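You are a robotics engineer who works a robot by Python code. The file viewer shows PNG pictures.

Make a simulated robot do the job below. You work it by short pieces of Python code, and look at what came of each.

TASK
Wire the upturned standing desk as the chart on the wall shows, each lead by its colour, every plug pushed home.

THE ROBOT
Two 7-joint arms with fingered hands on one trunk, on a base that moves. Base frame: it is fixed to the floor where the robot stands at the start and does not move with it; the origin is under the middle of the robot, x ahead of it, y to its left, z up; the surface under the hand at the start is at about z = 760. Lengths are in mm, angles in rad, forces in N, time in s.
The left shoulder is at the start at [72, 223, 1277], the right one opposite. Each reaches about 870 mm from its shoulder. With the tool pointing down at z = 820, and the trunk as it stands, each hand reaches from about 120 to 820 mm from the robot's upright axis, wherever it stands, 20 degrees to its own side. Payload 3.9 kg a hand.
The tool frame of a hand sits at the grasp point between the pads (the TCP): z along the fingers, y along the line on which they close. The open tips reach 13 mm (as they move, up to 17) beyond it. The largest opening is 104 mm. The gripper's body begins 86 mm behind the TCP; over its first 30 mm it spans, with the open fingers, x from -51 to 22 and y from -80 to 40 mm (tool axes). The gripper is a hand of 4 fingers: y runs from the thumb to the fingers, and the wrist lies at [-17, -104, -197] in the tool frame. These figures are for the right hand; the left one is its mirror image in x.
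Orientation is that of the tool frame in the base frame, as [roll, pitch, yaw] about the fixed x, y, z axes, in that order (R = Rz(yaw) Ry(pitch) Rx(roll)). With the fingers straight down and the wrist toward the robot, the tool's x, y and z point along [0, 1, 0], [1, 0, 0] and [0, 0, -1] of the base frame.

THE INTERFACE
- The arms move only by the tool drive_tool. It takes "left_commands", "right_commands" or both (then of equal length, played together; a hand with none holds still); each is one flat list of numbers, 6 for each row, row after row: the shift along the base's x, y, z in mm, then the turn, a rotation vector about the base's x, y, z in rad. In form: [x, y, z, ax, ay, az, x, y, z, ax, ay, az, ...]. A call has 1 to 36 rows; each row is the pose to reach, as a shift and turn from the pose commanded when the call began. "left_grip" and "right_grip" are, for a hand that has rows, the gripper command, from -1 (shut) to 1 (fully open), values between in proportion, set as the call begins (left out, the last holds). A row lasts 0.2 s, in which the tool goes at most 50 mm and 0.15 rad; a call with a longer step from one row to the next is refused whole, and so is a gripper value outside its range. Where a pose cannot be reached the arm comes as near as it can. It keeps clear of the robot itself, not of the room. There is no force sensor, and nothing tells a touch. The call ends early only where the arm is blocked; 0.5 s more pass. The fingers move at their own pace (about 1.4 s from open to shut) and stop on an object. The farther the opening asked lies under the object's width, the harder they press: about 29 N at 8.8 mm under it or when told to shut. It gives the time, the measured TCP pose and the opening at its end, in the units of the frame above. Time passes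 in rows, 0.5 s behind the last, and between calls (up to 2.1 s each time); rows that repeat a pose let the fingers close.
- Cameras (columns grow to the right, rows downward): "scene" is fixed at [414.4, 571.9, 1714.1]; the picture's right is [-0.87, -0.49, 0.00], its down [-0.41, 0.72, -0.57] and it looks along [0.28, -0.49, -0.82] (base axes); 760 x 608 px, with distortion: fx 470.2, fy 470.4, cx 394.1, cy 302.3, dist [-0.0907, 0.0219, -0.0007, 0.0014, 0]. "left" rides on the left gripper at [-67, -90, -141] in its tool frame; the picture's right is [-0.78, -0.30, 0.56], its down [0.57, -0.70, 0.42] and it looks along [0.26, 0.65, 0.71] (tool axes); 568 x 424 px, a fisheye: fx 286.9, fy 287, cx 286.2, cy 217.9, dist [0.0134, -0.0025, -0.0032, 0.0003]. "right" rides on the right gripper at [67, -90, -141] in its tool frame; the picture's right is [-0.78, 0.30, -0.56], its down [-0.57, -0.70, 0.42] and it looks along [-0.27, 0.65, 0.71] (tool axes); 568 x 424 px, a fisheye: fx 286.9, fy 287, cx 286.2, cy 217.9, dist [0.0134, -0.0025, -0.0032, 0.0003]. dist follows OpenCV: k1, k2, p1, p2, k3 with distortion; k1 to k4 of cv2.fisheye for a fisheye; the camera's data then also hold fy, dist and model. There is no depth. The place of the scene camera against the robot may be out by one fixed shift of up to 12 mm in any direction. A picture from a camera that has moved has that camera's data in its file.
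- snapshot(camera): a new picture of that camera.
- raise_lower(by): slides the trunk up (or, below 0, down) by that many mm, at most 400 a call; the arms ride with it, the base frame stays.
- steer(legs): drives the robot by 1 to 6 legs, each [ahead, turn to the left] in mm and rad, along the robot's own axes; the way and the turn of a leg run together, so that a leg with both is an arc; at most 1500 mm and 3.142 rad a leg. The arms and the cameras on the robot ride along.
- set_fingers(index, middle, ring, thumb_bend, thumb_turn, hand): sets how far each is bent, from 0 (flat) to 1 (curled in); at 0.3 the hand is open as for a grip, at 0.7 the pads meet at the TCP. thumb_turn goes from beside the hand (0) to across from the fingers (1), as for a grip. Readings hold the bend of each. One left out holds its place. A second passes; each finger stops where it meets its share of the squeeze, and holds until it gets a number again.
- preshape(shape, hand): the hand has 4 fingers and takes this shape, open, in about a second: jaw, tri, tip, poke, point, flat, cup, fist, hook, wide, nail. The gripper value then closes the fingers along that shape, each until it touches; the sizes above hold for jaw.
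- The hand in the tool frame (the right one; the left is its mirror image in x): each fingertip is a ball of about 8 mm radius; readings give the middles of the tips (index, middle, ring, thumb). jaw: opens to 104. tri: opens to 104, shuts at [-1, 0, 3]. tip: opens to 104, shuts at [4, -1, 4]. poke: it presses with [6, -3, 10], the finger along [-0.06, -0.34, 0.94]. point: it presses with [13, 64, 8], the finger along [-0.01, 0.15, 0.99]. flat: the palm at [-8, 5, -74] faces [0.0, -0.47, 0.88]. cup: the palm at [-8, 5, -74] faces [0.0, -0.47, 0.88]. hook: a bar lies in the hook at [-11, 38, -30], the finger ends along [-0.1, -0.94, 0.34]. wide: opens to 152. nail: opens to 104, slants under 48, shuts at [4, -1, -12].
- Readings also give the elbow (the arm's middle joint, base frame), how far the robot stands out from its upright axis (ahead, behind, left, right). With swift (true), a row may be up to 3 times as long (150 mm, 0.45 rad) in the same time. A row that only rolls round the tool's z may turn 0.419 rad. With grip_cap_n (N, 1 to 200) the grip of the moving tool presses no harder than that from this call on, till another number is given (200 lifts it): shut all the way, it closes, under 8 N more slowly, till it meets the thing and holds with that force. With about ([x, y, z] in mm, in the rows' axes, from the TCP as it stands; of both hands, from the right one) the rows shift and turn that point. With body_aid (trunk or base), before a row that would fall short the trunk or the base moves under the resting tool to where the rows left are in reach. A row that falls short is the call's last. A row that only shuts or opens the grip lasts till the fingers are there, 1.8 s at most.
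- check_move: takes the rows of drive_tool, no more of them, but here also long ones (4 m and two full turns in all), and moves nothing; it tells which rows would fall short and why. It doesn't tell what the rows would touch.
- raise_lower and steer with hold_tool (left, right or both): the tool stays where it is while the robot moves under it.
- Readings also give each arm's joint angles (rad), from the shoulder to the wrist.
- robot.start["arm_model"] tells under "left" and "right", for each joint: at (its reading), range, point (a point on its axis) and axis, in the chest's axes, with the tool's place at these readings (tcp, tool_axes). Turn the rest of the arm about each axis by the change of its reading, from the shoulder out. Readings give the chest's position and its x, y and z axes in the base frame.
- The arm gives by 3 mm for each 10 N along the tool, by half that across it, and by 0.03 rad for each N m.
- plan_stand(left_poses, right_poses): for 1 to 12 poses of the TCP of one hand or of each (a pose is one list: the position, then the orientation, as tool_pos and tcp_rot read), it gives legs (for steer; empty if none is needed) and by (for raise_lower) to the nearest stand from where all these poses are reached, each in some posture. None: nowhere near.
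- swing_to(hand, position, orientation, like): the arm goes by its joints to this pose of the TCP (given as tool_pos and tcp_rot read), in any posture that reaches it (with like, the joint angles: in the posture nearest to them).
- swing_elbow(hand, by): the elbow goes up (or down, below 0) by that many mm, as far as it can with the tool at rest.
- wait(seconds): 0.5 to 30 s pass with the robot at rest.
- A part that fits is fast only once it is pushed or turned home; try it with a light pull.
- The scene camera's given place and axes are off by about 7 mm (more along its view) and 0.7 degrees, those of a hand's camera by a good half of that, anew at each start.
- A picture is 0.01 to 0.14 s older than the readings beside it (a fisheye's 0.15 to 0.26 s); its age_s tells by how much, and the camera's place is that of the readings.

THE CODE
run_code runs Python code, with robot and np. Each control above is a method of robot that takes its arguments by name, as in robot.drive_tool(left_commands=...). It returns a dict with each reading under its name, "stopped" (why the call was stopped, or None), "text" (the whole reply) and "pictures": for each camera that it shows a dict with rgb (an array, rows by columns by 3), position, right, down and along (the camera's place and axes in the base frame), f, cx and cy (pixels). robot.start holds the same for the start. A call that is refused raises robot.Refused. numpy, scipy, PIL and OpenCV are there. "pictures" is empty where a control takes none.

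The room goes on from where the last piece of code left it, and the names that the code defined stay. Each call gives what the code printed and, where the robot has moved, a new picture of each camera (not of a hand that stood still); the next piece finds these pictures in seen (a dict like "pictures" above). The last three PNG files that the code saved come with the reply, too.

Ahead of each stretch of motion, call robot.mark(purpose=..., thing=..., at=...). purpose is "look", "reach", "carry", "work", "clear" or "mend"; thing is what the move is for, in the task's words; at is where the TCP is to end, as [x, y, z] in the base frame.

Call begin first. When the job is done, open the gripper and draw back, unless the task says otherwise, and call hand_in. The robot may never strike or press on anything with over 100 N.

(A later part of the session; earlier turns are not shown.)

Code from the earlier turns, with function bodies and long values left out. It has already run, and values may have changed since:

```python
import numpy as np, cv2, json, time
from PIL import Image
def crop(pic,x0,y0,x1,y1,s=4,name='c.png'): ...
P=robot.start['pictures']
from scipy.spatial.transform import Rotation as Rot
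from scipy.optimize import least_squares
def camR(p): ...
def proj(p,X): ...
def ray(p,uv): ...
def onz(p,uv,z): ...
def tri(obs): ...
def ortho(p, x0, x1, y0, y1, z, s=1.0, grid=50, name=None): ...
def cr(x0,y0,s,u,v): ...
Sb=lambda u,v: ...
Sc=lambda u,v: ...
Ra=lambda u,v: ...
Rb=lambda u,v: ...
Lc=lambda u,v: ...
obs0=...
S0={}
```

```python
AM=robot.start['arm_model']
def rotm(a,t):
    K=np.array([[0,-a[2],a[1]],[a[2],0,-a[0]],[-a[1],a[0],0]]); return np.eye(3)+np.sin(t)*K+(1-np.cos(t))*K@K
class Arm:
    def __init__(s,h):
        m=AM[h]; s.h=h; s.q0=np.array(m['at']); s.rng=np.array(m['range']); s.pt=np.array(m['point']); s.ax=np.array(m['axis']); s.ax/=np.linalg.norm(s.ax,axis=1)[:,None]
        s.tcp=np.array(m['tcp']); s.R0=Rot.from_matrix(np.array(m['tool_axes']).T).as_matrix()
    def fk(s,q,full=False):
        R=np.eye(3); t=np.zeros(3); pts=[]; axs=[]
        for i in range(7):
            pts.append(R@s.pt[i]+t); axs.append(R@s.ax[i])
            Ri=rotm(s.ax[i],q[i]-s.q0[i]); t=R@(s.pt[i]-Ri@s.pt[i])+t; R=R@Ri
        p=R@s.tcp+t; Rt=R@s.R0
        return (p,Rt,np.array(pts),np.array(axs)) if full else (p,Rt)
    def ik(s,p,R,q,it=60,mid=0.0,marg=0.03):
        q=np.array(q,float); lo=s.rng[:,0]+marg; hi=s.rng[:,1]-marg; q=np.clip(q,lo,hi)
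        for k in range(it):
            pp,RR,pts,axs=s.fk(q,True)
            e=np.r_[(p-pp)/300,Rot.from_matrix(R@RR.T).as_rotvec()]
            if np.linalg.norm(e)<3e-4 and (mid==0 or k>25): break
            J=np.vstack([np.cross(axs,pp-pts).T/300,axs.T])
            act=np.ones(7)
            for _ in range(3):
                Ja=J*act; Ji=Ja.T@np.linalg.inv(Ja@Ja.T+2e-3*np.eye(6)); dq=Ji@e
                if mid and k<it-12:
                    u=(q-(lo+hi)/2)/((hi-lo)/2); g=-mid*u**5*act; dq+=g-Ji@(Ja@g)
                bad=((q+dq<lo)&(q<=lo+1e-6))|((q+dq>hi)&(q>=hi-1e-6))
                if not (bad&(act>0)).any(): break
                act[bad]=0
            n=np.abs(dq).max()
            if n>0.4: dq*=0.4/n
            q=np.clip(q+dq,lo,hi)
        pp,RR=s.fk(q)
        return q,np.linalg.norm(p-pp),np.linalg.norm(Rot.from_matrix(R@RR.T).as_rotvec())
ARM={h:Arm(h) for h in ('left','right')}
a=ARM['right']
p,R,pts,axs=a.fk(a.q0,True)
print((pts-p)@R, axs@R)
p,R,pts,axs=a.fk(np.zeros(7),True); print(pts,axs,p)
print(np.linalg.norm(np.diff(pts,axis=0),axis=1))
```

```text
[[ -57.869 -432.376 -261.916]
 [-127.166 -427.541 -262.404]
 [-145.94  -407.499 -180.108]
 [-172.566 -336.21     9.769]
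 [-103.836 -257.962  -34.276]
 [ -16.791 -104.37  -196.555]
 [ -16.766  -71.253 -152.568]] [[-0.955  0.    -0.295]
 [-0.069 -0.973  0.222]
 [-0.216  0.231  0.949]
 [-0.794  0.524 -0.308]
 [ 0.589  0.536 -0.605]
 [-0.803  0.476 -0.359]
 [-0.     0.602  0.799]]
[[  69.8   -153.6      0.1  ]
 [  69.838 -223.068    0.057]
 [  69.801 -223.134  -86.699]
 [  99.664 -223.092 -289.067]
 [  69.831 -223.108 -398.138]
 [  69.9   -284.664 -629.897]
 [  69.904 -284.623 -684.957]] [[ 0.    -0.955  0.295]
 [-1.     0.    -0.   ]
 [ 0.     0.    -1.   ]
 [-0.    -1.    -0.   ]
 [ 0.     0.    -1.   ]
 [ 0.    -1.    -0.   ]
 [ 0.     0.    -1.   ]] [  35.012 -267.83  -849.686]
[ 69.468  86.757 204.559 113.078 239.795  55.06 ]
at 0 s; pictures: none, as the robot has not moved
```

```python
def show(r,hands=('left','right')):
    print('t',r['time'],'stopped',r['stopped'],'base',r['robot x, y, heading'],'chest',r['chest position'])
    for h in hands:
        print(h,r[h+'_tool_pos'],r[h+'_tcp_rot'],'open',r[h+'_opening'],r[h+'_shape'],r[h+'_bend'],r[h+'_fingertips'],'q',r[h+'_joint angles'])
robot.mark(purpose='reach',thing='first plug (shape the pinch)',at=[502.7,-96,1013.8])
r=robot.preshape(shape='tip',hand='right'); show(r); print(r['text'])
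```

```text
t 0.9 stopped None base [-0.1, -0.2, 0.0] chest [0.2, 0.5, 1276.6]
left [440.3, 275.6, 1082.5] [3.141, 0.001, 1.572] open 103.6 jaw [0.3, 0.3, 0.3, 0.3, 0.98] [[-12.2, 58.8, 2.3], [10.7, 60.2, 3.9], [35.3, 60.2, -0.3], [0.2, -59.8, 0.8]] q [0.112, 0.145, 0.051, 2.508, 0.143, -1.969, 0.113]
right [502.6, -96.0, 1013.8] [3.142, 0.001, 1.572] open 98.0 tip [0.32, 0.9, 0.94, 0.3, 0.98] [[11.9, 58.6, 2.7], [-11.5, -2.8, -41.1], [-29.7, -6.7, -52.1], [0.1, -60.0, 1.1]] q [0.234, 0.225, -0.552, 2.185, -0.07, -1.731, 0.639]
time: 0.9
left_tool_pos: [440.3, 275.6, 1082.5]
left_tcp_rot: [3.141, 0.001, 1.572]
left_opening: 103.6
left_shape: jaw
left_bend: [0.3, 0.3, 0.3, 0.3, 0.98]
left_fingertips: [[-12.2, 58.8, 2.3], [10.7, 60.2, 3.9], [35.3, 60.2, -0.3], [0.2, -59.8, 0.8]]
left_joint angles: [0.112, 0.145, 0.051, 2.508, 0.143, -1.969, 0.113]
left_elbow: [131.5, 267.7, 994.9]
right_tool_pos: [502.6, -96.0, 1013.8]
right_tcp_rot: [3.142, 0.001, 1.572]
right_opening: 98.0
right_shape: tip
right_bend: [0.32, 0.9, 0.94, 0.3, 0.98]
right_fingertips: [[11.9, 58.6, 2.7], [-11.5, -2.8, -41.1], [-29.7, -6.7, -52.1], [0.1, -60.0, 1.1]]
right_joint angles: [0.234, 0.225, -0.552, 2.185, -0.07, -1.731, 0.639]
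right_elbow: [165.3, -267.6, 1009.2]
trunk travel left (down, up): [-730.0, 210.0]
robot x, y, heading: [-0.1, -0.2, 0.0]
stands out: [570.0, 235.0, 330.0, 339.0]
chest position: [0.2, 0.5, 1276.6]
chest axes: [[1.0, 0.0, -0.0001], [0.0, 1.0, 0.0], [0.0001, 0.0, 1.0]]
at 1 s; pictures: scene, right
```

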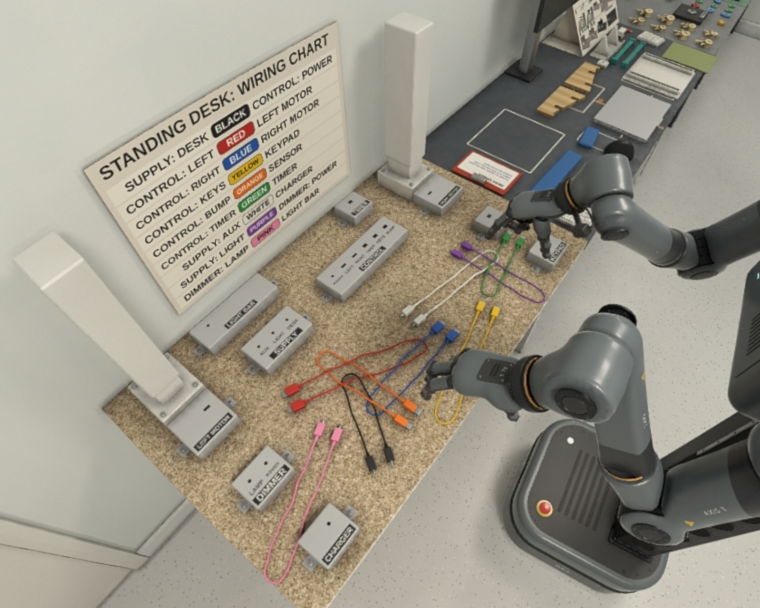

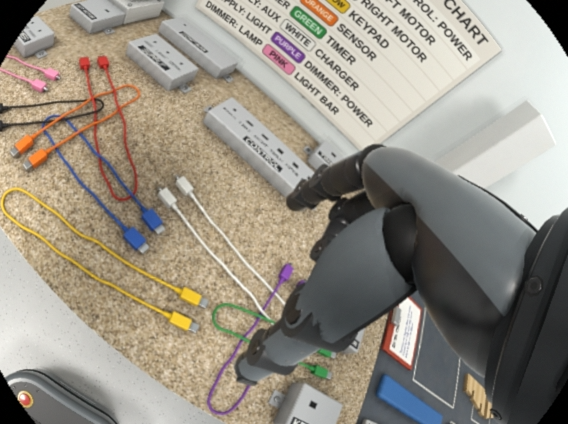

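```python
def gam(pic,g=0.6):
    q=dict(pic); q['rgb']=((pic['rgb']/255.)**g*255).astype(np.uint8); return q
crop(P['left'],200,180,568,424,4,'a.png')
crop(gam(P['scene'],0.7),440,200,760,608,3,'b.png')
ortho(P['left'],-100,900,-700,800,0,0.9,grid=100,name='c.png')
```

```text
at 1 s; pictures: a.png, b.png, c.png
```

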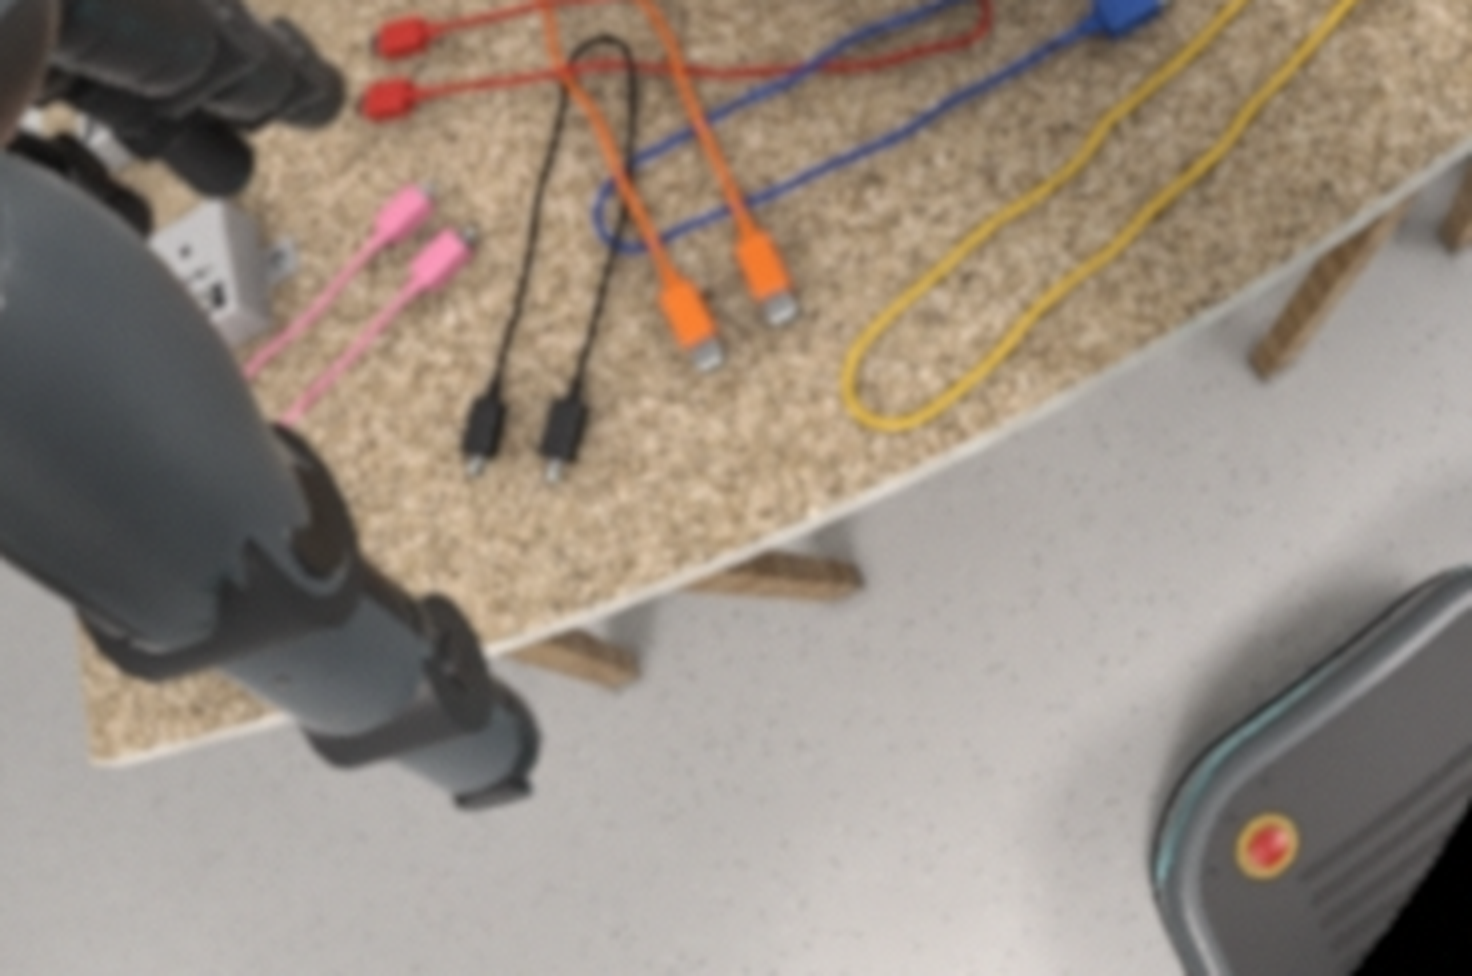

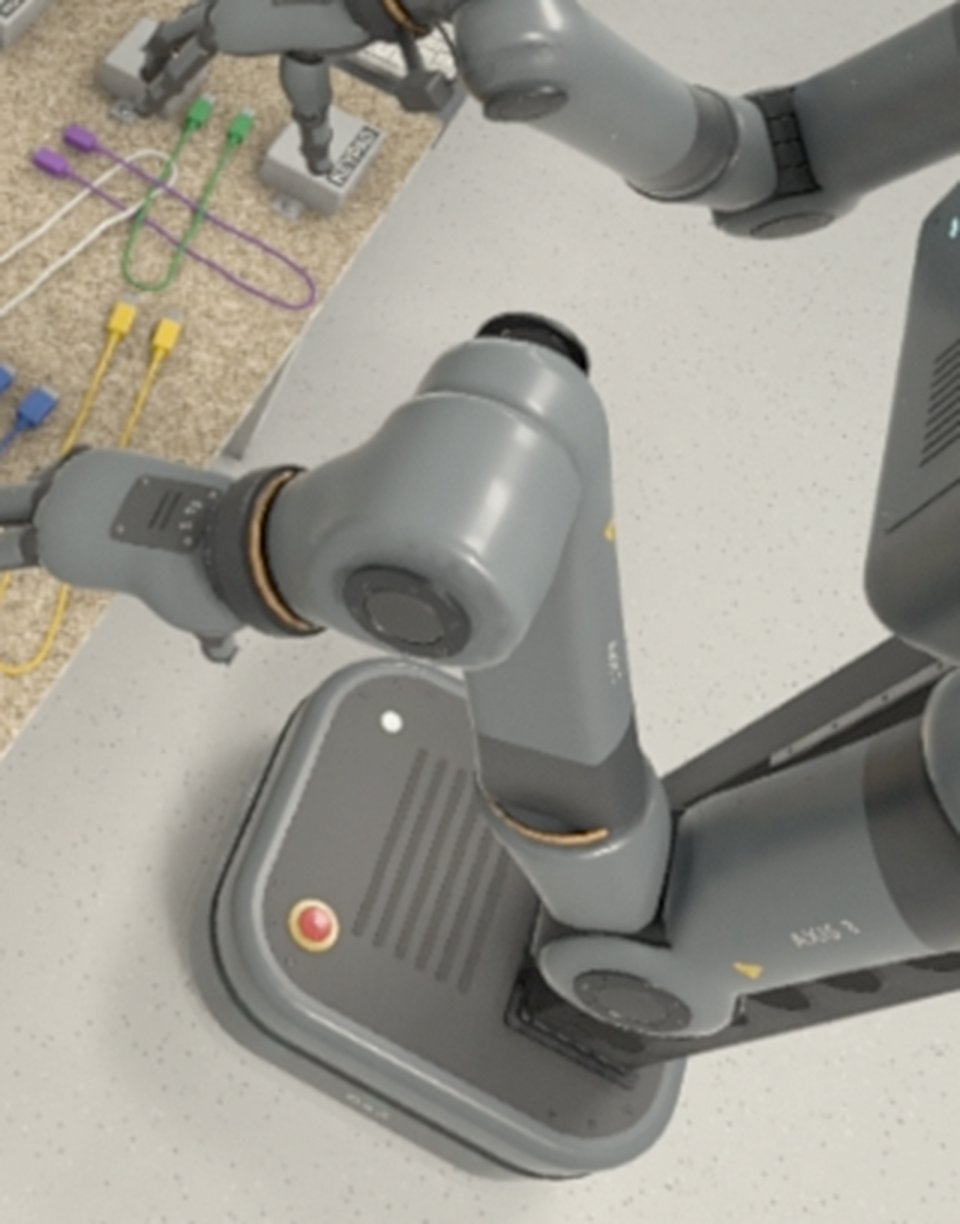

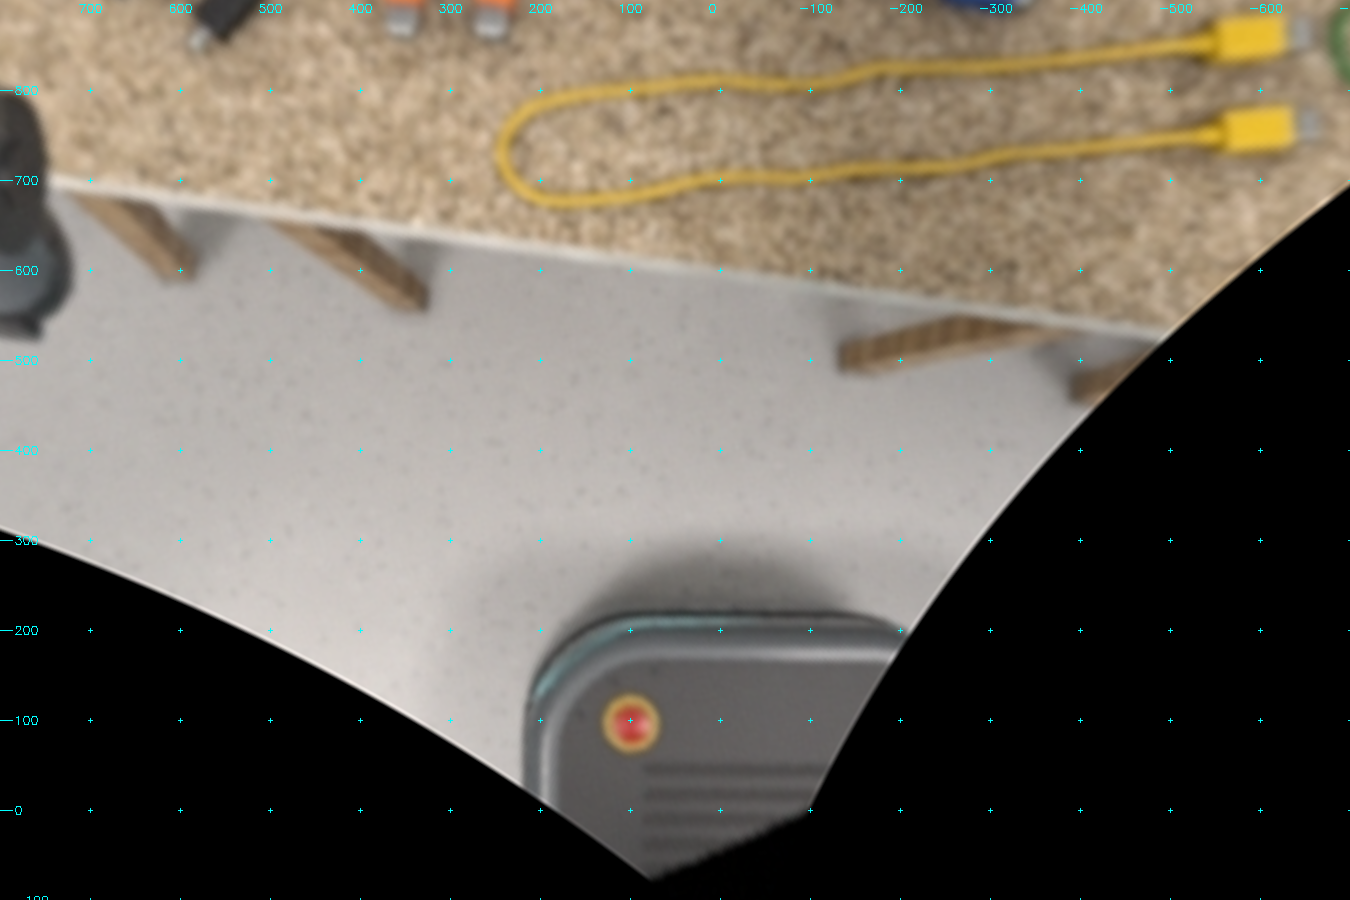

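```python
DN=np.array([0,0,-1.])
def unit(v): v=np.asarray(v,float); return v/np.linalg.norm(v)
def toolR(h,sg,al,p,d):
    s=sg*(1 if h=='right' else -1); a=np.radians(al)
    z=np.sin(a)*p+np.cos(a)*d; x=s*(np.cos(a)*p-np.sin(a)*d); y=np.cross(z,x)
    return np.array([x,y,z]).T
def hd(deg): a=np.radians(deg); return np.array([np.cos(a),np.sin(a),0])
plugs0={'pinkA':(708,368,-75),'pinkB':(670,358,-75),'redA':(812,323,62),'redB':(780,348,60),'blackA':(577,368,138),'blackB':(553,335,138),
'orangeA':(570,263,177),'orangeB':(567,224,173),'blueA':(605,18,-101),'blueB':(565,21,-99),'whiteA':(690,11,70),'whiteB':(652,20,72),
'yellowA':(540,-90,-85),'yellowB':(501,-92,-84),'purpleA':(663,-213,-8),'purpleB':(651,-250,-8),'greenA':(568,-335,-90),'greenB':(530,-338,-90)}
S0['c_bump']=np.array([865,-180,795.]);S0['timer']=np.array([998,-214,795.]);S0['rmotor']=np.array([819,-356,795.])
rng=np.random.default_rng(0)
SEEDS={h:[ARM[h].q0]+[np.array([rng.uniform(0,1.5),rng.uniform(0,1.5),rng.uniform(-1.5,1.5),rng.uniform(0.5,2),rng.uniform(-2.5,2.5),rng.uniform(-1.8,1.8),rng.uniform(-2.5,2.5)]) for _ in range(9)] for h in ARM}
def tochest(base,p,R):
    Rb=rotm([0,0,1],base[2]); return Rb.T@(p-np.array([base[0],base[1],base[3]])),Rb.T@R
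def solve_all(h,base,p,R,seeds=None):
    a=ARM[h]; pc,Rc=tochest(base,p,R); out=[]
    for s in (SEEDS[h] if seeds is None else seeds):
        q,ep,er=a.ik(pc,Rc,s,it=50,mid=0.15)
        if ep<2 and er<0.02:
            pts=a.fk(q,True)[2]; el=pts[3]
            if el[2]+base[3]<870: continue
            m=np.minimum(q-a.rng[:,0],a.rng[:,1]-q).min(); out.append((m,q))
    out.sort(key=lambda t:-t[0]); return out
def table(base):
    for k,(x,y,an) in plugs0.items():
        row=[]
        for h in ('left','right'):
            for sg,al in ((1,36),(-1,50)):
                o=solve_all(h,base,np.array([x,y,770.]),toolR(h,sg,al,hd(an),DN)); row.append('%s%+d %s'%(h[0],sg,'%.2f'%o[0][0] if o else ' -- '))
        print('%9s'%k,' | '.join(row))
    for k,X in S0.items():
        row=[]
        for h in ('left','right'):
            for sg,al in ((1,36),(-1,50)):
                o=solve_all(h,base,np.array([X[0],X[1],815.]),toolR(h,sg,al,DN,hd(-7.3))); row.append('%s%+d %s'%(h[0],sg,'%.2f'%o[0][0] if o else ' -- '))
        print('%9s'%k,' | '.join(row))
t=time.time(); table((260,60,np.radians(-7.3),1180)); print(time.time()-t)
```

```text
pinkA l+1 0.68 | l-1 0.50 | r+1  --  | r-1  -- 
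    pinkB l+1 0.59 | l-1 0.59 | r+1  --  | r-1  -- 
     redA l+1 0.38 | l-1 0.66 | r+1 0.04 | r-1  -- 
     redB l+1 0.41 | l-1 0.57 | r+1  --  | r-1  -- 
   blackA l+1 0.58 | l-1 0.25 | r+1 0.28 | r-1  -- 
   blackB l+1 0.65 | l-1 0.22 | r+1 0.48 | r-1  -- 
  orangeA l+1 0.74 | l-1 0.35 | r+1 0.49 | r-1  -- 
  orangeB l+1 0.70 | l-1 0.30 | r+1 0.66 | r-1  -- 
    blueA l+1 0.26 | l-1 0.84 | r+1 0.29 | r-1 0.16
    blueB l+1 0.21 | l-1 0.75 | r+1 0.32 | r-1 0.18
   whiteA l+1 0.15 | l-1 0.37 | r+1 0.48 | r-1 0.82
   whiteB l+1 0.23 | l-1 0.32 | r+1 0.41 | r-1 0.86
  yellowA l+1 0.54 | l-1 0.72 | r+1 0.40 | r-1 0.55
  yellowB l+1 0.51 | l-1 0.78 | r+1 0.40 | r-1 0.47
  purpleA l+1  --  | l-1 0.54 | r+1 0.44 | r-1 0.61
  purpleB l+1  --  | l-1 0.44 | r+1 0.48 | r-1 0.64
   greenA l+1 0.09 | l-1 0.17 | r+1 0.26 | r-1 0.41
   greenB l+1 0.06 | l-1 0.20 | r+1 0.25 | r-1 0.31
  c_power l+1 0.81 | l-1 0.49 | r+1 1.00 | r-1 0.08
   c_left l+1 0.83 | l-1 0.48 | r+1 0.94 | r-1 0.15
  c_right l+1 0.90 | l-1 0.40 | r+1 0.94 | r-1 0.20
  c_timer l+1 0.78 | l-1 0.18 | r+1 1.04 | r-1 0.27
   c_keys l+1 0.67 | l-1  --  | r+1 1.04 | r-1 0.33
   c_bump l+1 0.58 | l-1  --  | r+1 1.03 | r-1 0.38
    s_aux l+1 0.99 | l-1 0.59 | r+1 0.13 | r-1  -- 
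  s_light l+1 0.97 | l-1 0.54 | r+1 0.39 | r-1  -- 
   s_desk l+1 0.96 | l-1 0.51 | r+1 0.56 | r-1  -- 
 lightbar l+1 0.63 | l-1 0.54 | r+1  --  | r-1  -- 
   lmotor l+1 0.93 | l-1 0.68 | r+1  --  | r-1  -- 
   d_lamp l+1 0.78 | l-1 0.49 | r+1  --  | r-1  -- 
  d_power l+1 0.74 | l-1 0.43 | r+1  --  | r-1  -- 
    timer l+1  --  | l-1  --  | r+1 0.94 | r-1 0.41
   rmotor l+1  --  | l-1  --  | r+1 1.14 | r-1 0.59
  charger l+1 0.55 | l-1 0.18 | r+1  --  | r-1  -- 
   keypad l+1 0.06 | l-1  --  | r+1 0.31 | r-1 0.03
   sensor l+1 0.11 | l-1  --  | r+1 0.70 | r-1 0.36
32.96427941322327
at 1 s; pictures: none, as the robot has not moved
```

```python
def table(base,cfg=((1,36),)):
    out=[]
    for k,(x,y,an) in plugs0.items():
        row=[]
        for h in ('left','right'):
            for sg,al in cfg:
                o=solve_all(h,base,np.array([x,y,770.]),toolR(h,sg,al,hd(an),DN)); row.append('%.2f'%o[0][0] if o else ' -- ')
        out.append('%9s '%k+' '.join(row))
    for k,X in S0.items():
        row=[]
        for h in ('left','right'):
            for sg,al in cfg:
                o=solve_all(h,base,np.array([X[0],X[1],815.]),toolR(h,sg,al,DN,hd(-7.3))); row.append('%.2f'%o[0][0] if o else ' -- ')
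        out.append('%9s '%k+' '.join(row))
    return out
T=[table(b) for b in [(225,-14,-0.127,1277),(225,-14,-0.127,1180),(225,-14,-0.127,1100),(240,60,-0.127,1180),(240,60,-0.127,1120)]]
for row in zip(*T): print(' | '.join(row))
```

```text
pinkA 0.83  --  |     pinkA 0.58  --  |     pinkA 0.51  --  |     pinkA 0.71  --  |     pinkA 0.58  -- 
    pinkB 0.72  --  |     pinkB 0.69  --  |     pinkB 0.48  --  |     pinkB 0.63  --  |     pinkB 0.49  -- 
     redA 0.34  --  |      redA 0.44  --  |      redA 0.35  --  |      redA 0.37 0.03 |      redA 0.33 0.10
     redB 0.57  --  |      redB 0.45  --  |      redB 0.37  --  |      redB 0.41  --  |      redB 0.35 0.03
   blackA 0.54  --  |    blackA 0.47 0.06 |    blackA 0.36 0.14 |    blackA 0.55 0.30 |    blackA 0.47 0.35
   blackB 0.62 0.03 |    blackB 0.53 0.19 |    blackB 0.41 0.28 |    blackB 0.62 0.36 |    blackB 0.54 0.50
  orangeA 0.73  --  |   orangeA 0.77 0.09 |   orangeA 0.71 0.28 |   orangeA 0.73 0.47 |   orangeA 0.72 0.56
  orangeB 0.70 0.03 |   orangeB 0.75 0.36 |   orangeB 0.75 0.48 |   orangeB 0.69 0.64 |   orangeB 0.70 0.72
    blueA 0.51  --  |     blueA 0.40 0.06 |     blueA 0.20 0.11 |     blueA 0.29 0.25 |     blueA 0.22 0.24
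    blueB 0.44  --  |     blueB 0.30 0.19 |     blueB 0.08 0.19 |     blueB 0.23 0.31 |     blueB 0.12 0.28
   whiteA 0.15 0.60 |    whiteA 0.17 0.59 |    whiteA 0.15  --  |    whiteA 0.05 0.52 |    whiteA 0.14  -- 
   whiteB 0.22 0.65 |    whiteB 0.21 0.57 |    whiteB 0.21  --  |    whiteB 0.20 0.45 |    whiteB 0.36  -- 
  yellowA 0.37 0.35 |   yellowA 0.38 0.34 |   yellowA 0.03 0.29 |   yellowA 0.51 0.39 |   yellowA 0.27 0.34
  yellowB 0.30 0.39 |   yellowB 0.37 0.35 |   yellowB 0.14 0.33 |   yellowB 0.54 0.40 |   yellowB 0.39 0.37
  purpleA  --  0.35 |   purpleA 0.12 0.34 |   purpleA 0.20  --  |   purpleA  --  0.43 |   purpleA  --   -- 
  purpleB  --  0.40 |   purpleB  --  0.39 |   purpleB 0.07  --  |   purpleB  --  0.46 |   purpleB  --   -- 
   greenA 0.22 0.29 |    greenA 0.24 0.29 |    greenA 0.38 0.25 |    greenA 0.10 0.26 |    greenA 0.15 0.22
   greenB 0.25 0.30 |    greenB 0.22 0.29 |    greenB 0.32 0.26 |    greenB 0.07 0.25 |    greenB 0.08 0.21
  c_power 1.07 0.57 |   c_power 0.92 0.80 |   c_power 0.98 0.89 |   c_power 0.88 0.98 |   c_power 0.80 0.91
   c_left 1.03 0.71 |    c_left 0.90 0.91 |    c_left 0.90 0.94 |    c_left 0.89 1.02 |    c_left 0.76 0.85
  c_right 0.89 0.74 |   c_right 0.87 1.00 |   c_right 0.79 0.87 |   c_right 0.81 0.98 |   c_right 0.83 0.81
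  c_timer 0.78 0.85 |   c_timer 0.87 1.04 |   c_timer 0.77 0.81 |   c_timer 0.77 1.12 |   c_timer 0.76 0.97
   c_keys 0.66 0.94 |    c_keys 0.83 1.08 |    c_keys 0.84 0.81 |    c_keys 0.69 1.12 |    c_keys 0.75 1.00
   c_bump 0.60 1.04 |    c_bump 0.76 1.11 |    c_bump 0.89 0.94 |    c_bump 0.57 1.11 |    c_bump 0.61 0.99
    s_aux 0.60  --  |     s_aux 1.08  --  |     s_aux 1.18  --  |     s_aux 0.99  --  |     s_aux 1.07 0.23
  s_light 0.76  --  |   s_light 1.23  --  |   s_light 1.03 0.03 |   s_light 0.97 0.32 |   s_light 1.07 0.45
   s_desk 0.86  --  |    s_desk 0.98 0.03 |    s_desk 1.08 0.34 |    s_desk 0.95 0.51 |    s_desk 1.06 0.62
 lightbar  --   --  |  lightbar  --   --  |  lightbar  --   --  |  lightbar 0.32  --  |  lightbar 0.75  -- 
   lmotor  --   --  |    lmotor 0.27  --  |    lmotor 0.74  --  |    lmotor 0.92  --  |    lmotor 1.02  -- 
   d_lamp 0.60  --  |    d_lamp 0.84  --  |    d_lamp 0.81  --  |    d_lamp 0.82  --  |    d_lamp 0.66  -- 
  d_power 0.91  --  |   d_power 0.88  --  |   d_power 0.68  --  |   d_power 0.78  --  |   d_power 0.68  -- 
    timer  --   --  |     timer 0.36 0.81 |     timer 0.64 1.15 |     timer  --  0.87 |     timer  --  1.15
   rmotor  --  1.15 |    rmotor 0.27 1.14 |    rmotor 0.37 0.99 |    rmotor  --  1.16 |    rmotor 0.09 1.13
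  charger 0.79  --  |   charger 0.66  --  |   charger 0.42  --  |   charger 0.56  --  |   charger 0.46  -- 
   keypad 0.33 0.30 |    keypad 0.35 0.16 |    keypad 0.32 0.12 |    keypad 0.08 0.35 |    keypad 0.08 0.34
   sensor 0.25 0.79 |    sensor 0.38 0.63 |    sensor 0.45 0.46 |    sensor 0.12 0.75 |    sensor 0.19 0.64
at 1 s; pictures: none, as the robot has not moved
```

```python
import pickle
LOG=[]
def snap(cam,tag=''):
    r=robot.snapshot(camera=cam); p=dict(r['pictures'][cam]); p['cam']=cam; p['tag']=tag; p['id']=len(LOG)
    p['r']={k:v for k,v in r.items() if k not in('pictures','text')}
    LOG.append(p); return p
for c in ('scene','left','right'): snap(c,'start')
print(LOG[-1]['r'].keys(), LOG[-1]['position'], LOG[-1]['right'])
print(np.abs(LOG[1]['rgb'].astype(int)-P['left']['rgb']).mean())
def arc(st,a,t):
    x,y,h=st; c=a*(np.sin(t/2)/(t/2) if abs(t)>1e-9 else 1); return np.array([x+c*np.cos(h+t/2),y+c*np.sin(h+t/2),h+t])
f=lambda v: (arc(arc((0,0,0),v[0],v[1]),v[0],v[2])-np.array([240,60,-0.127]))*[1,1,300]
v=least_squares(f,[125,0.5,-0.6]).x; print(v)
robot.mark(purpose='reach',thing='the stand at the desk',at=[715,270,1082])
r=robot.steer(legs=[[float(v[0]),float(v[1])],[float(v[0]),float(v[2])]]); show(r)
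for c in ('scene','left','right'): snap(c,'afterdrive')
```

```text
dict_keys(['stopped', 'taken']) [ 412.3  -29.6 1155.8] [ 0.296 -0.776  0.557]
2.099570101426167
[125.76    0.553  -0.68 ]
t 5.1 stopped None base [235.8, 59.4, -0.124] chest [239.4, 59.1, 1276.3]
left [710.9, 277.9, 1082.9] [-3.141, -0.001, 1.445] open 103.6 jaw [0.3, 0.3, 0.3, 0.3, 0.98] [[-12.2, 58.8, 2.3], [10.7, 60.2, 3.9], [35.3, 60.2, -0.3], [0.2, -59.8, 0.8]] q [0.11, 0.143, 0.049, 2.51, 0.141, -1.967, 0.113]
right [726.4, -98.1, 1015.4] [-3.141, 0.001, 1.446] open 97.9 tip [0.32, 0.93, 0.95, 0.3, 0.98] [[11.9, 58.6, 2.7], [-10.7, -3.1, -45.7], [-29.5, -7.9, -53.8], [0.1, -60.0, 1.1]] q [0.234, 0.225, -0.552, 2.185, -0.07, -1.733, 0.639]
at 5 s; pictures: scene, right, left
```

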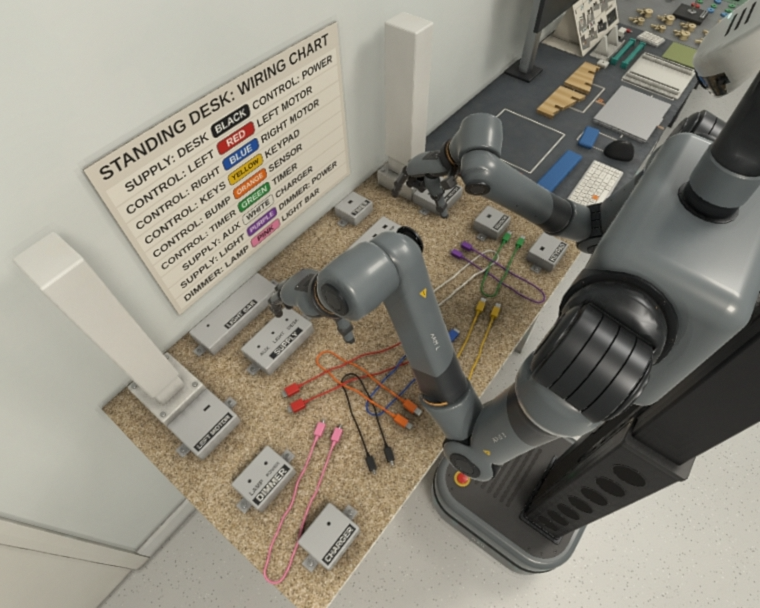

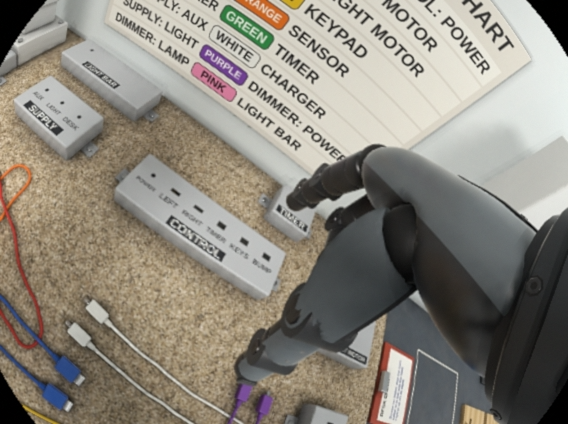

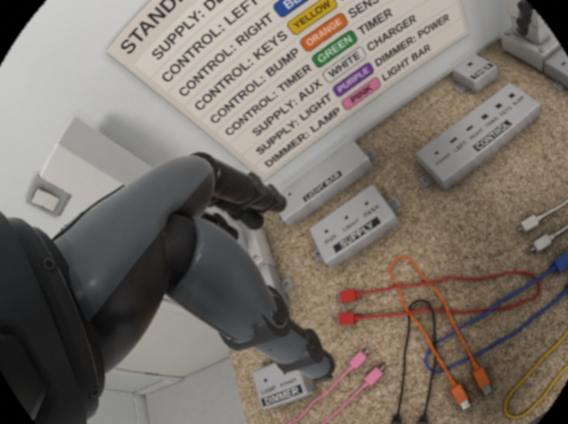

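```python
def snap(cam,tag='',n=4):
    ims=[]
    for i in range(n):
        r=robot.snapshot(camera=cam); p=dict(r['pictures'][cam]); ims.append(p['rgb'].astype(np.float32))
    p['rgb']=np.clip(np.round(np.mean(ims,0)),0,255).astype(np.uint8)
    p['cam']=cam; p['tag']=tag; p['id']=len(LOG); p['r']=dict(ST)
    LOG.append(p); return p
def keep(r):
    global ST
    ST={k:v for k,v in r.items() if k not in('pictures',)}; return r
keep(r)
for c in ('scene','left','right'): snap(c,'afterdrive')
robot.mark(purpose='reach',thing='working height over the desk',at=[711,278,988])
r=keep(robot.raise_lower(by=-95)); show(r)
r=keep(robot.preshape(shape='tip',hand='left')); show(r)
for c in ('scene','left','right'): snap(c,'lowered')
pickle.dump(LOG,open('log.pkl','wb'))
crop(LOG[-1],60,100,330,370,5,'a.png')
```

```text
t 6.8 stopped None base [235.8, 59.4, -0.124] chest [238.5, 60.1, 1184.4]
left [708.9, 279.5, 988.2] [-3.141, -0.001, 1.445] open 103.6 jaw [0.3, 0.3, 0.3, 0.3, 0.98] [[-12.2, 58.8, 2.3], [10.7, 60.2, 3.9], [35.3, 60.2, -0.3], [0.2, -59.8, 0.8]] q [0.105, 0.143, 0.049, 2.508, 0.14, -1.96, 0.112]
right [724.0, -97.6, 921.3] [3.141, 0.001, 1.446] open 97.9 tip [0.32, 0.93, 0.95, 0.3, 0.98] [[11.9, 58.6, 2.7], [-10.7, -3.1, -45.7], [-29.5, -7.9, -53.8], [0.1, -60.0, 1.1]] q [0.229, 0.227, -0.553, 2.185, -0.072, -1.726, 0.641]
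t 7.7 stopped None base [235.8, 59.4, -0.124] chest [238.9, 60.1, 1184.4]
left [709.6, 278.8, 987.6] [-3.141, -0.001, 1.445] open 98.0 tip [0.32, 0.9, 0.92, 0.3, 0.98] [[-12.1, 57.8, 3.0], [11.3, -3.0, -41.9], [30.2, -6.6, -49.3], [0.2, -59.8, 0.8]] q [0.103, 0.143, 0.049, 2.508, 0.14, -1.958, 0.112]
right [724.4, -98.6, 919.6] [-3.141, 0.001, 1.446] open 97.9 tip [0.32, 0.93, 0.95, 0.3, 0.98] [[11.9, 58.6, 2.7], [-10.7, -3.1, -45.7], [-29.5, -7.9, -53.8], [0.1, -60.0, 1.1]] q [0.229, 0.227, -0.553, 2.183, -0.072, -1.726, 0.641]
at 8 s; pictures: scene, right, left, a.png
```

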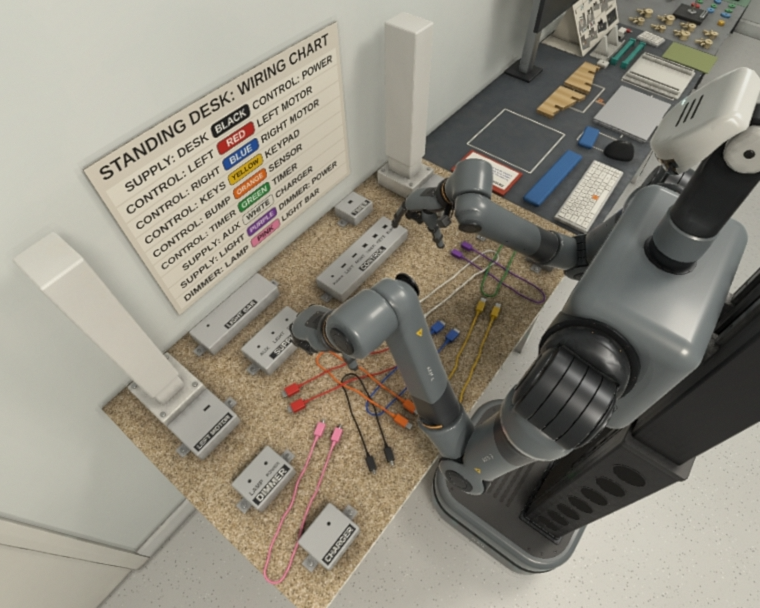

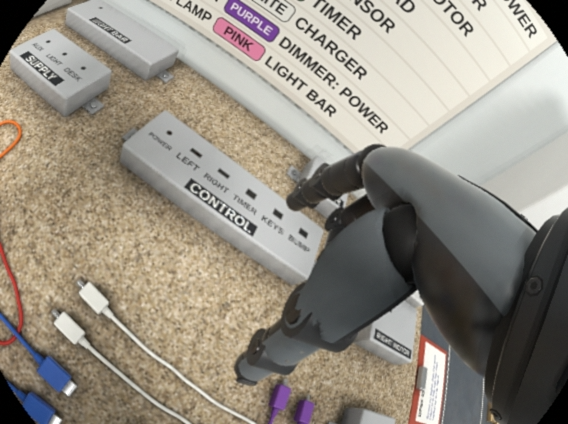

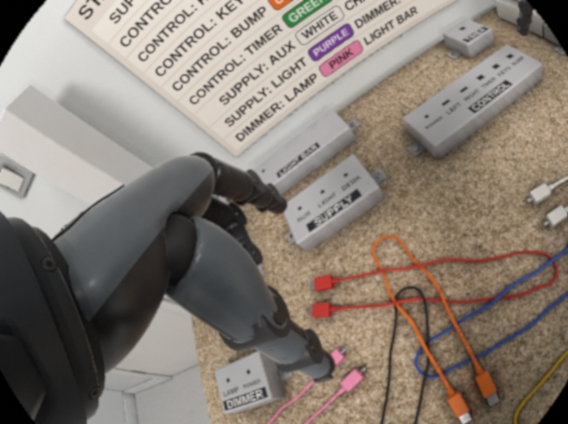

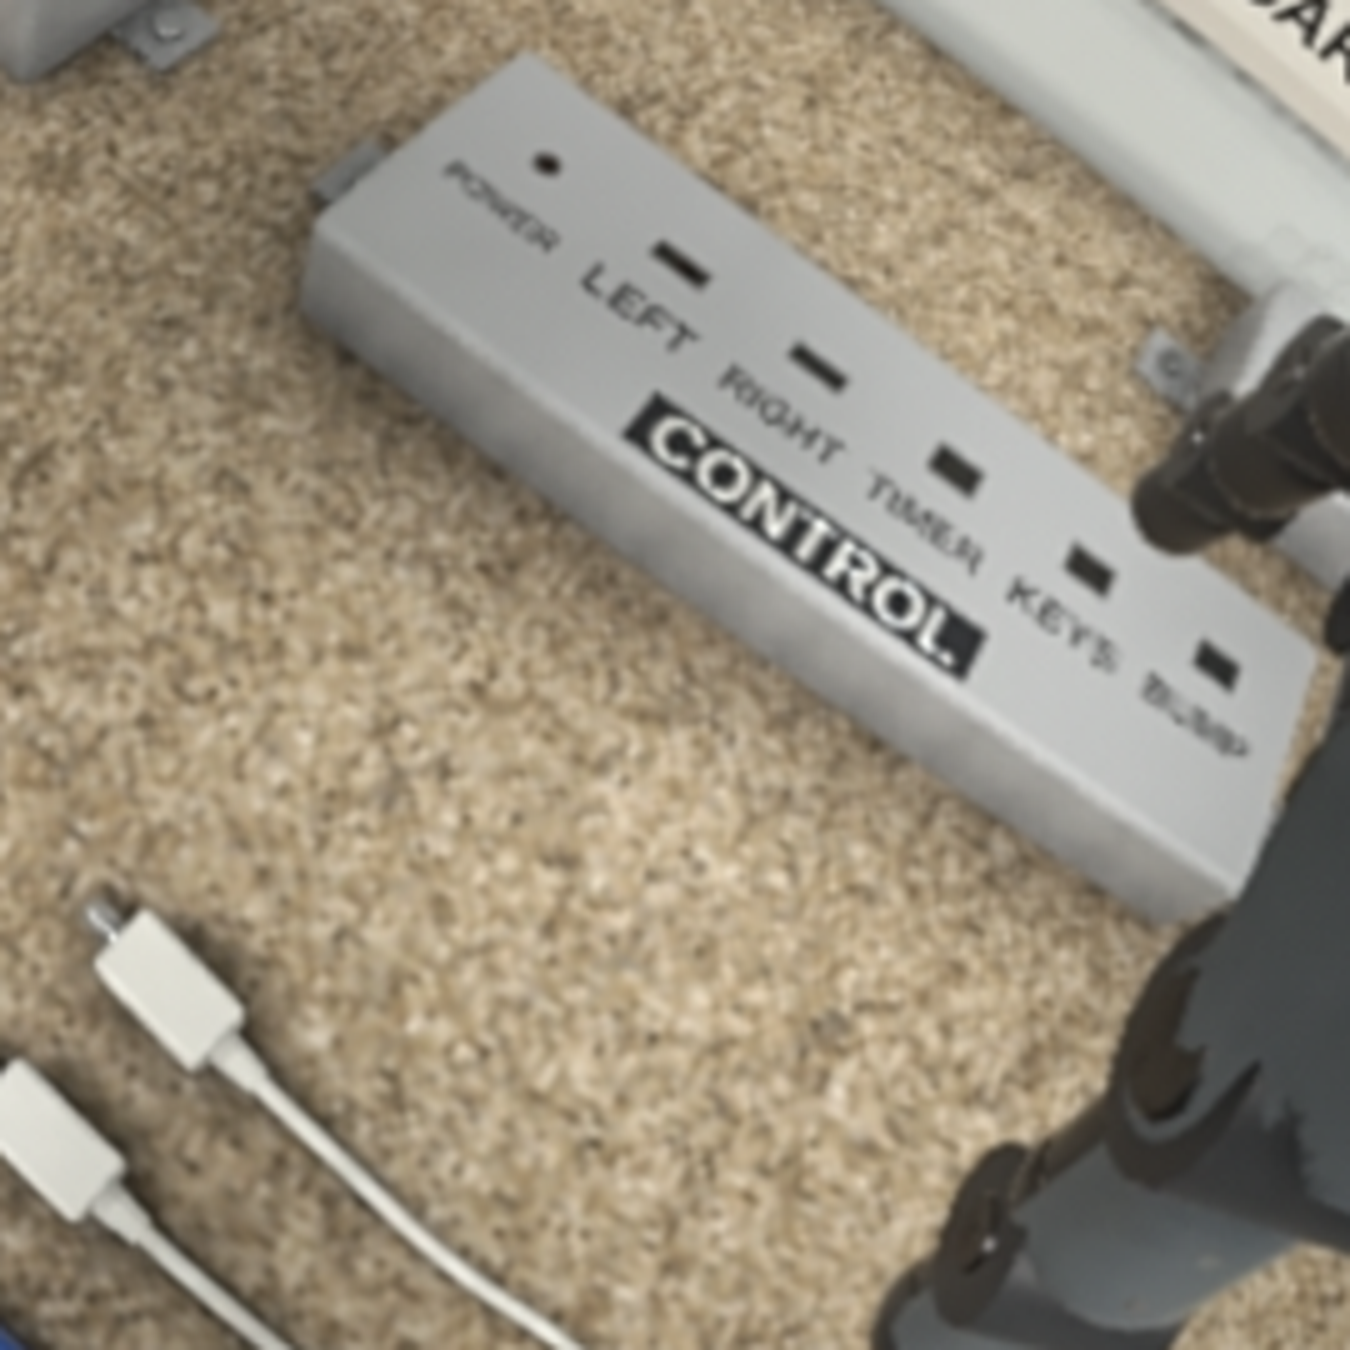

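```python
ZT=760.
MOUNT={c:np.zeros(6) for c in ('scene','left','right')}
def applycorr(p,m,dp=None):
    # m: shift (camera axes) and turn (camera axes); dp: per-picture shift and turn in base axes
    R0=Rot.from_matrix(camR(p['raw'] if 'raw' in p else p).T).as_matrix(); c=(p['raw'] if 'raw' in p else p)['position']+R0@m[:3]
    R=R0@Rot.from_rotvec(m[3:]).as_matrix()
    if dp is not None: c=c+dp[:3]; R=Rot.from_rotvec(dp[3:]).as_matrix()@R
    return c,R
def setpose(p):
    if 'raw' not in p: p['raw']={k:np.array(p[k]) for k in('position','right','down','along')}
    c,R=applycorr(p,MOUNT[p['cam']],p.get('dp'))
    p['position']=c; p['right'],p['down'],p['along']=R.T; return p
def rays_cam(p,uv):
    uv=np.asarray(uv,float); x=(uv[:,0]-p['cx'])/p['f']; y=(uv[:,1]-p['cy'])/p['fy']; d=p['dist']
    if p['model']=='fisheye':
        td=np.maximum(np.hypot(x,y),1e-9); th=td.copy()
        for _ in range(12): th=td/(1+d[0]*th**2+d[1]*th**4+d[2]*th**6+d[3]*th**8)
        return np.stack([x/td*np.sin(th),y/td*np.sin(th),np.cos(th)],1)
    a,b=x.copy(),y.copy()
    for _ in range(20):
        r2=a*a+b*b; k=1+d[0]*r2+d[1]*r2**2+d[4]*r2**3
        a,b=(x-2*d[2]*a*b-d[3]*(r2+2*a*a))/k,(y-d[2]*(r2+2*b*b)-2*d[3]*a*b)/k
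    c=np.stack([a,b,np.ones_like(a)],1); return c/np.linalg.norm(c,axis=1)[:,None]
GX0,GX1,GY0,GY1=370,1150,-500,680
GXs=np.arange(GX1,GX0,-1.); GYs=np.arange(GY1,GY0,-1.); GX,GY=np.meshgrid(GXs,GYs,indexing='ij')
def tablemask(p):
    im=cv2.GaussianBlur(p['rgb'].astype(np.float32),(0,0),1.0); r,g,b=im[...,0],im[...,1],im[...,2]
    s=(r-b)/(r+1); h=(g-b)/np.maximum(r-b,1)
    m=(s>0.12)&(s<0.55)&(h>0.38)&(h<0.85)&(r>55)
    m=cv2.morphologyEx(m.astype(np.uint8),cv2.MORPH_OPEN,np.ones((3,3),np.uint8))
    return cv2.erode(m,np.ones((5,5),np.uint8))
def tex(p):
    X=np.stack([GX,GY,np.full_like(GX,ZT)],-1); c=(X-p['position']); dist=np.linalg.norm(c,axis=-1)
    uv=proj(p,X).astype(np.float32); front=(c@p['along'])/dist>0.3
    g=np.log(p['rgb'].astype(np.float32).mean(-1)+8)
    im=cv2.remap(g,uv[...,0],uv[...,1],cv2.INTER_CUBIC); m=cv2.remap(tablemask(p),uv[...,0],uv[...,1],cv2.INTER_NEAREST)*front
    res=dist/p['f']/np.sqrt(np.maximum((p['position'][2]-ZT)/dist,0.02))
    return im,m.astype(np.float32),res
def bandp(im,m,s1,s2):
    f=lambda s: cv2.GaussianBlur(im*m,(0,0),s)/(cv2.GaussianBlur(m,(0,0),s)+1e-3)
    return (f(s1)-f(s2))*m
def match(pa,pb,A,B,search=6,half=16,step=28,maxres=3.2,thr=0.55):
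    ia,ma,ra=A; ib,mb,rb=B; out=[]
    fa=bandp(ia,ma,1.3,6); fb=bandp(ib,mb,1.3,6); k=2*half+1
    ok=(cv2.blur(ma,(k,k))>0.75)&(cv2.blur(mb,(k,k))>0.75)&(ra<maxres)&(rb<maxres)
    e=half+search+1
    for i in range(e,ia.shape[0]-e,step):
        for j in range(e,ia.shape[1]-e,step):
            if not ok[i,j]: continue
            c=cv2.matchTemplate(fb[i-half-search:i+half+search+1,j-half-search:j+half+search+1],fa[i-half:i+half+1,j-half:j+half+1],cv2.TM_CCOEFF_NORMED)
            a,b=np.unravel_index(c.argmax(),c.shape)
            if c[a,b]<thr or a in(0,2*search) or b in (0,2*search): continue
            w=c[a-1:a+2,b-1:b+2]; gv=np.array([w[2,1]-w[0,1],w[1,2]-w[1,0]])/2
            H=np.array([[w[2,1]+w[0,1]-2*w[1,1],(w[2,2]+w[0,0]-w[0,2]-w[2,0])/4],[0,w[1,2]+w[1,0]-2*w[1,1]]]); H[1,0]=H[0,1]
            if np.linalg.det(H)<=0: continue
            dd=-np.linalg.solve(H,gv)
            if np.abs(dd).max()>1: continue
            out.append((GXs[i],GYs[j],GXs[i]-(a-search+dd[0]),GYs[j]-(b-search+dd[1]),c[a,b],max(ra[i,j],rb[i,j])))
    if len(out)<6: return None
    o=np.array(out); z=np.full(len(o),ZT)
    ua=proj(pa,np.c_[o[:,0],o[:,1],z]); ub=proj(pb,np.c_[o[:,2],o[:,3],z])
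    return dict(a=pa['id'],b=pb['id'],ra=rays_cam(pa,ua),rb=rays_cam(pb,ub),w=1/(0.12+0.1*o[:,5]),d=o[:,2:4]-o[:,:2])
for p in LOG: setpose(p)
use=[0,1,2,6,7,8,9,10,11]
TEX={i:tex(LOG[i]) for i in use}
MATCH=[]
for ii,i in enumerate(use):
    for j in use[ii+1:]:
        if LOG[i]['cam']=='scene'==LOG[j]['cam']: continue
        m=match(LOG[i],LOG[j],TEX[i],TEX[j],search=18,half=22,step=36)
        if m: MATCH.append(m); print(i,j,LOG[i]['cam'],LOG[j]['cam'],len(m['d']),np.median(m['d'],0),m['d'].std(0))
```

```text
0 1 scene left 75 [-10.322   3.834] [0.623 0.705]
0 2 scene right 62 [-9.087  4.246] [1.227 1.467]
0 7 scene left 77 [-10.13    5.298] [0.588 0.797]
0 8 scene right 57 [-9.663  6.455] [0.45  0.807]
0 10 scene left 59 [-11.091   4.457] [0.849 0.391]
0 11 scene right 46 [-10.817   7.752] [0.869 0.872]
1 2 left right 62 [1.284 0.482] [0.799 1.08 ]
1 6 left scene 47 [10.357 -3.541] [0.643 0.739]
1 7 left left 47 [0.15  1.262] [0.514 1.085]
1 8 left right 41 [0.525 2.323] [0.235 0.543]
1 9 left scene 44 [10.355 -3.536] [0.672 0.768]
1 10 left left 42 [-1.032  0.647] [0.309 0.478]
1 11 left right 35 [-0.718  3.673] [0.266 0.781]
2 6 right scene 31 [ 9.245 -4.369] [1.305 1.83 ]
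2 7 right left 55 [-1.242  0.237] [0.513 1.898]
2 8 right right 48 [-0.804  1.868] [0.228 0.298]
2 9 right scene 31 [ 9.405 -3.403] [1.316 1.851]
2 10 right left 50 [-2.393 -0.221] [0.541 1.374]
2 11 right right 41 [-2.002  3.004] [0.224 0.149]
6 7 scene left 40 [-9.624  4.833] [0.427 0.733]
6 8 scene right 23 [-9.493  6.791] [0.554 0.995]
6 10 scene left 28 [-10.233   4.214] [0.748 0.211]
6 11 scene right 16 [-10.085   8.171] [0.867 0.719]
7 8 left right 69 [0.575 1.251] [0.374 0.762]
7 9 left scene 48 [ 9.761 -5.667] [0.542 0.877]
7 10 left left 80 [-0.775 -0.838] [1.633 1.385]
7 11 left right 58 [-0.401  2.256] [0.816 1.004]
8 9 right scene 32 [ 9.52  -7.181] [0.58  0.972]
8 10 right left 61 [-1.583 -2.304] [0.331 0.954]
8 11 right right 69 [-1.167  0.875] [0.571 0.64 ]
9 10 scene left 32 [-10.542   4.313] [0.934 0.435]
9 11 scene right 19 [-9.921  8.155] [1.126 1.128]
10 11 left right 55 [0.694 3.395] [0.446 0.992]
at 8 s; pictures: none, as the robot has not moved
```

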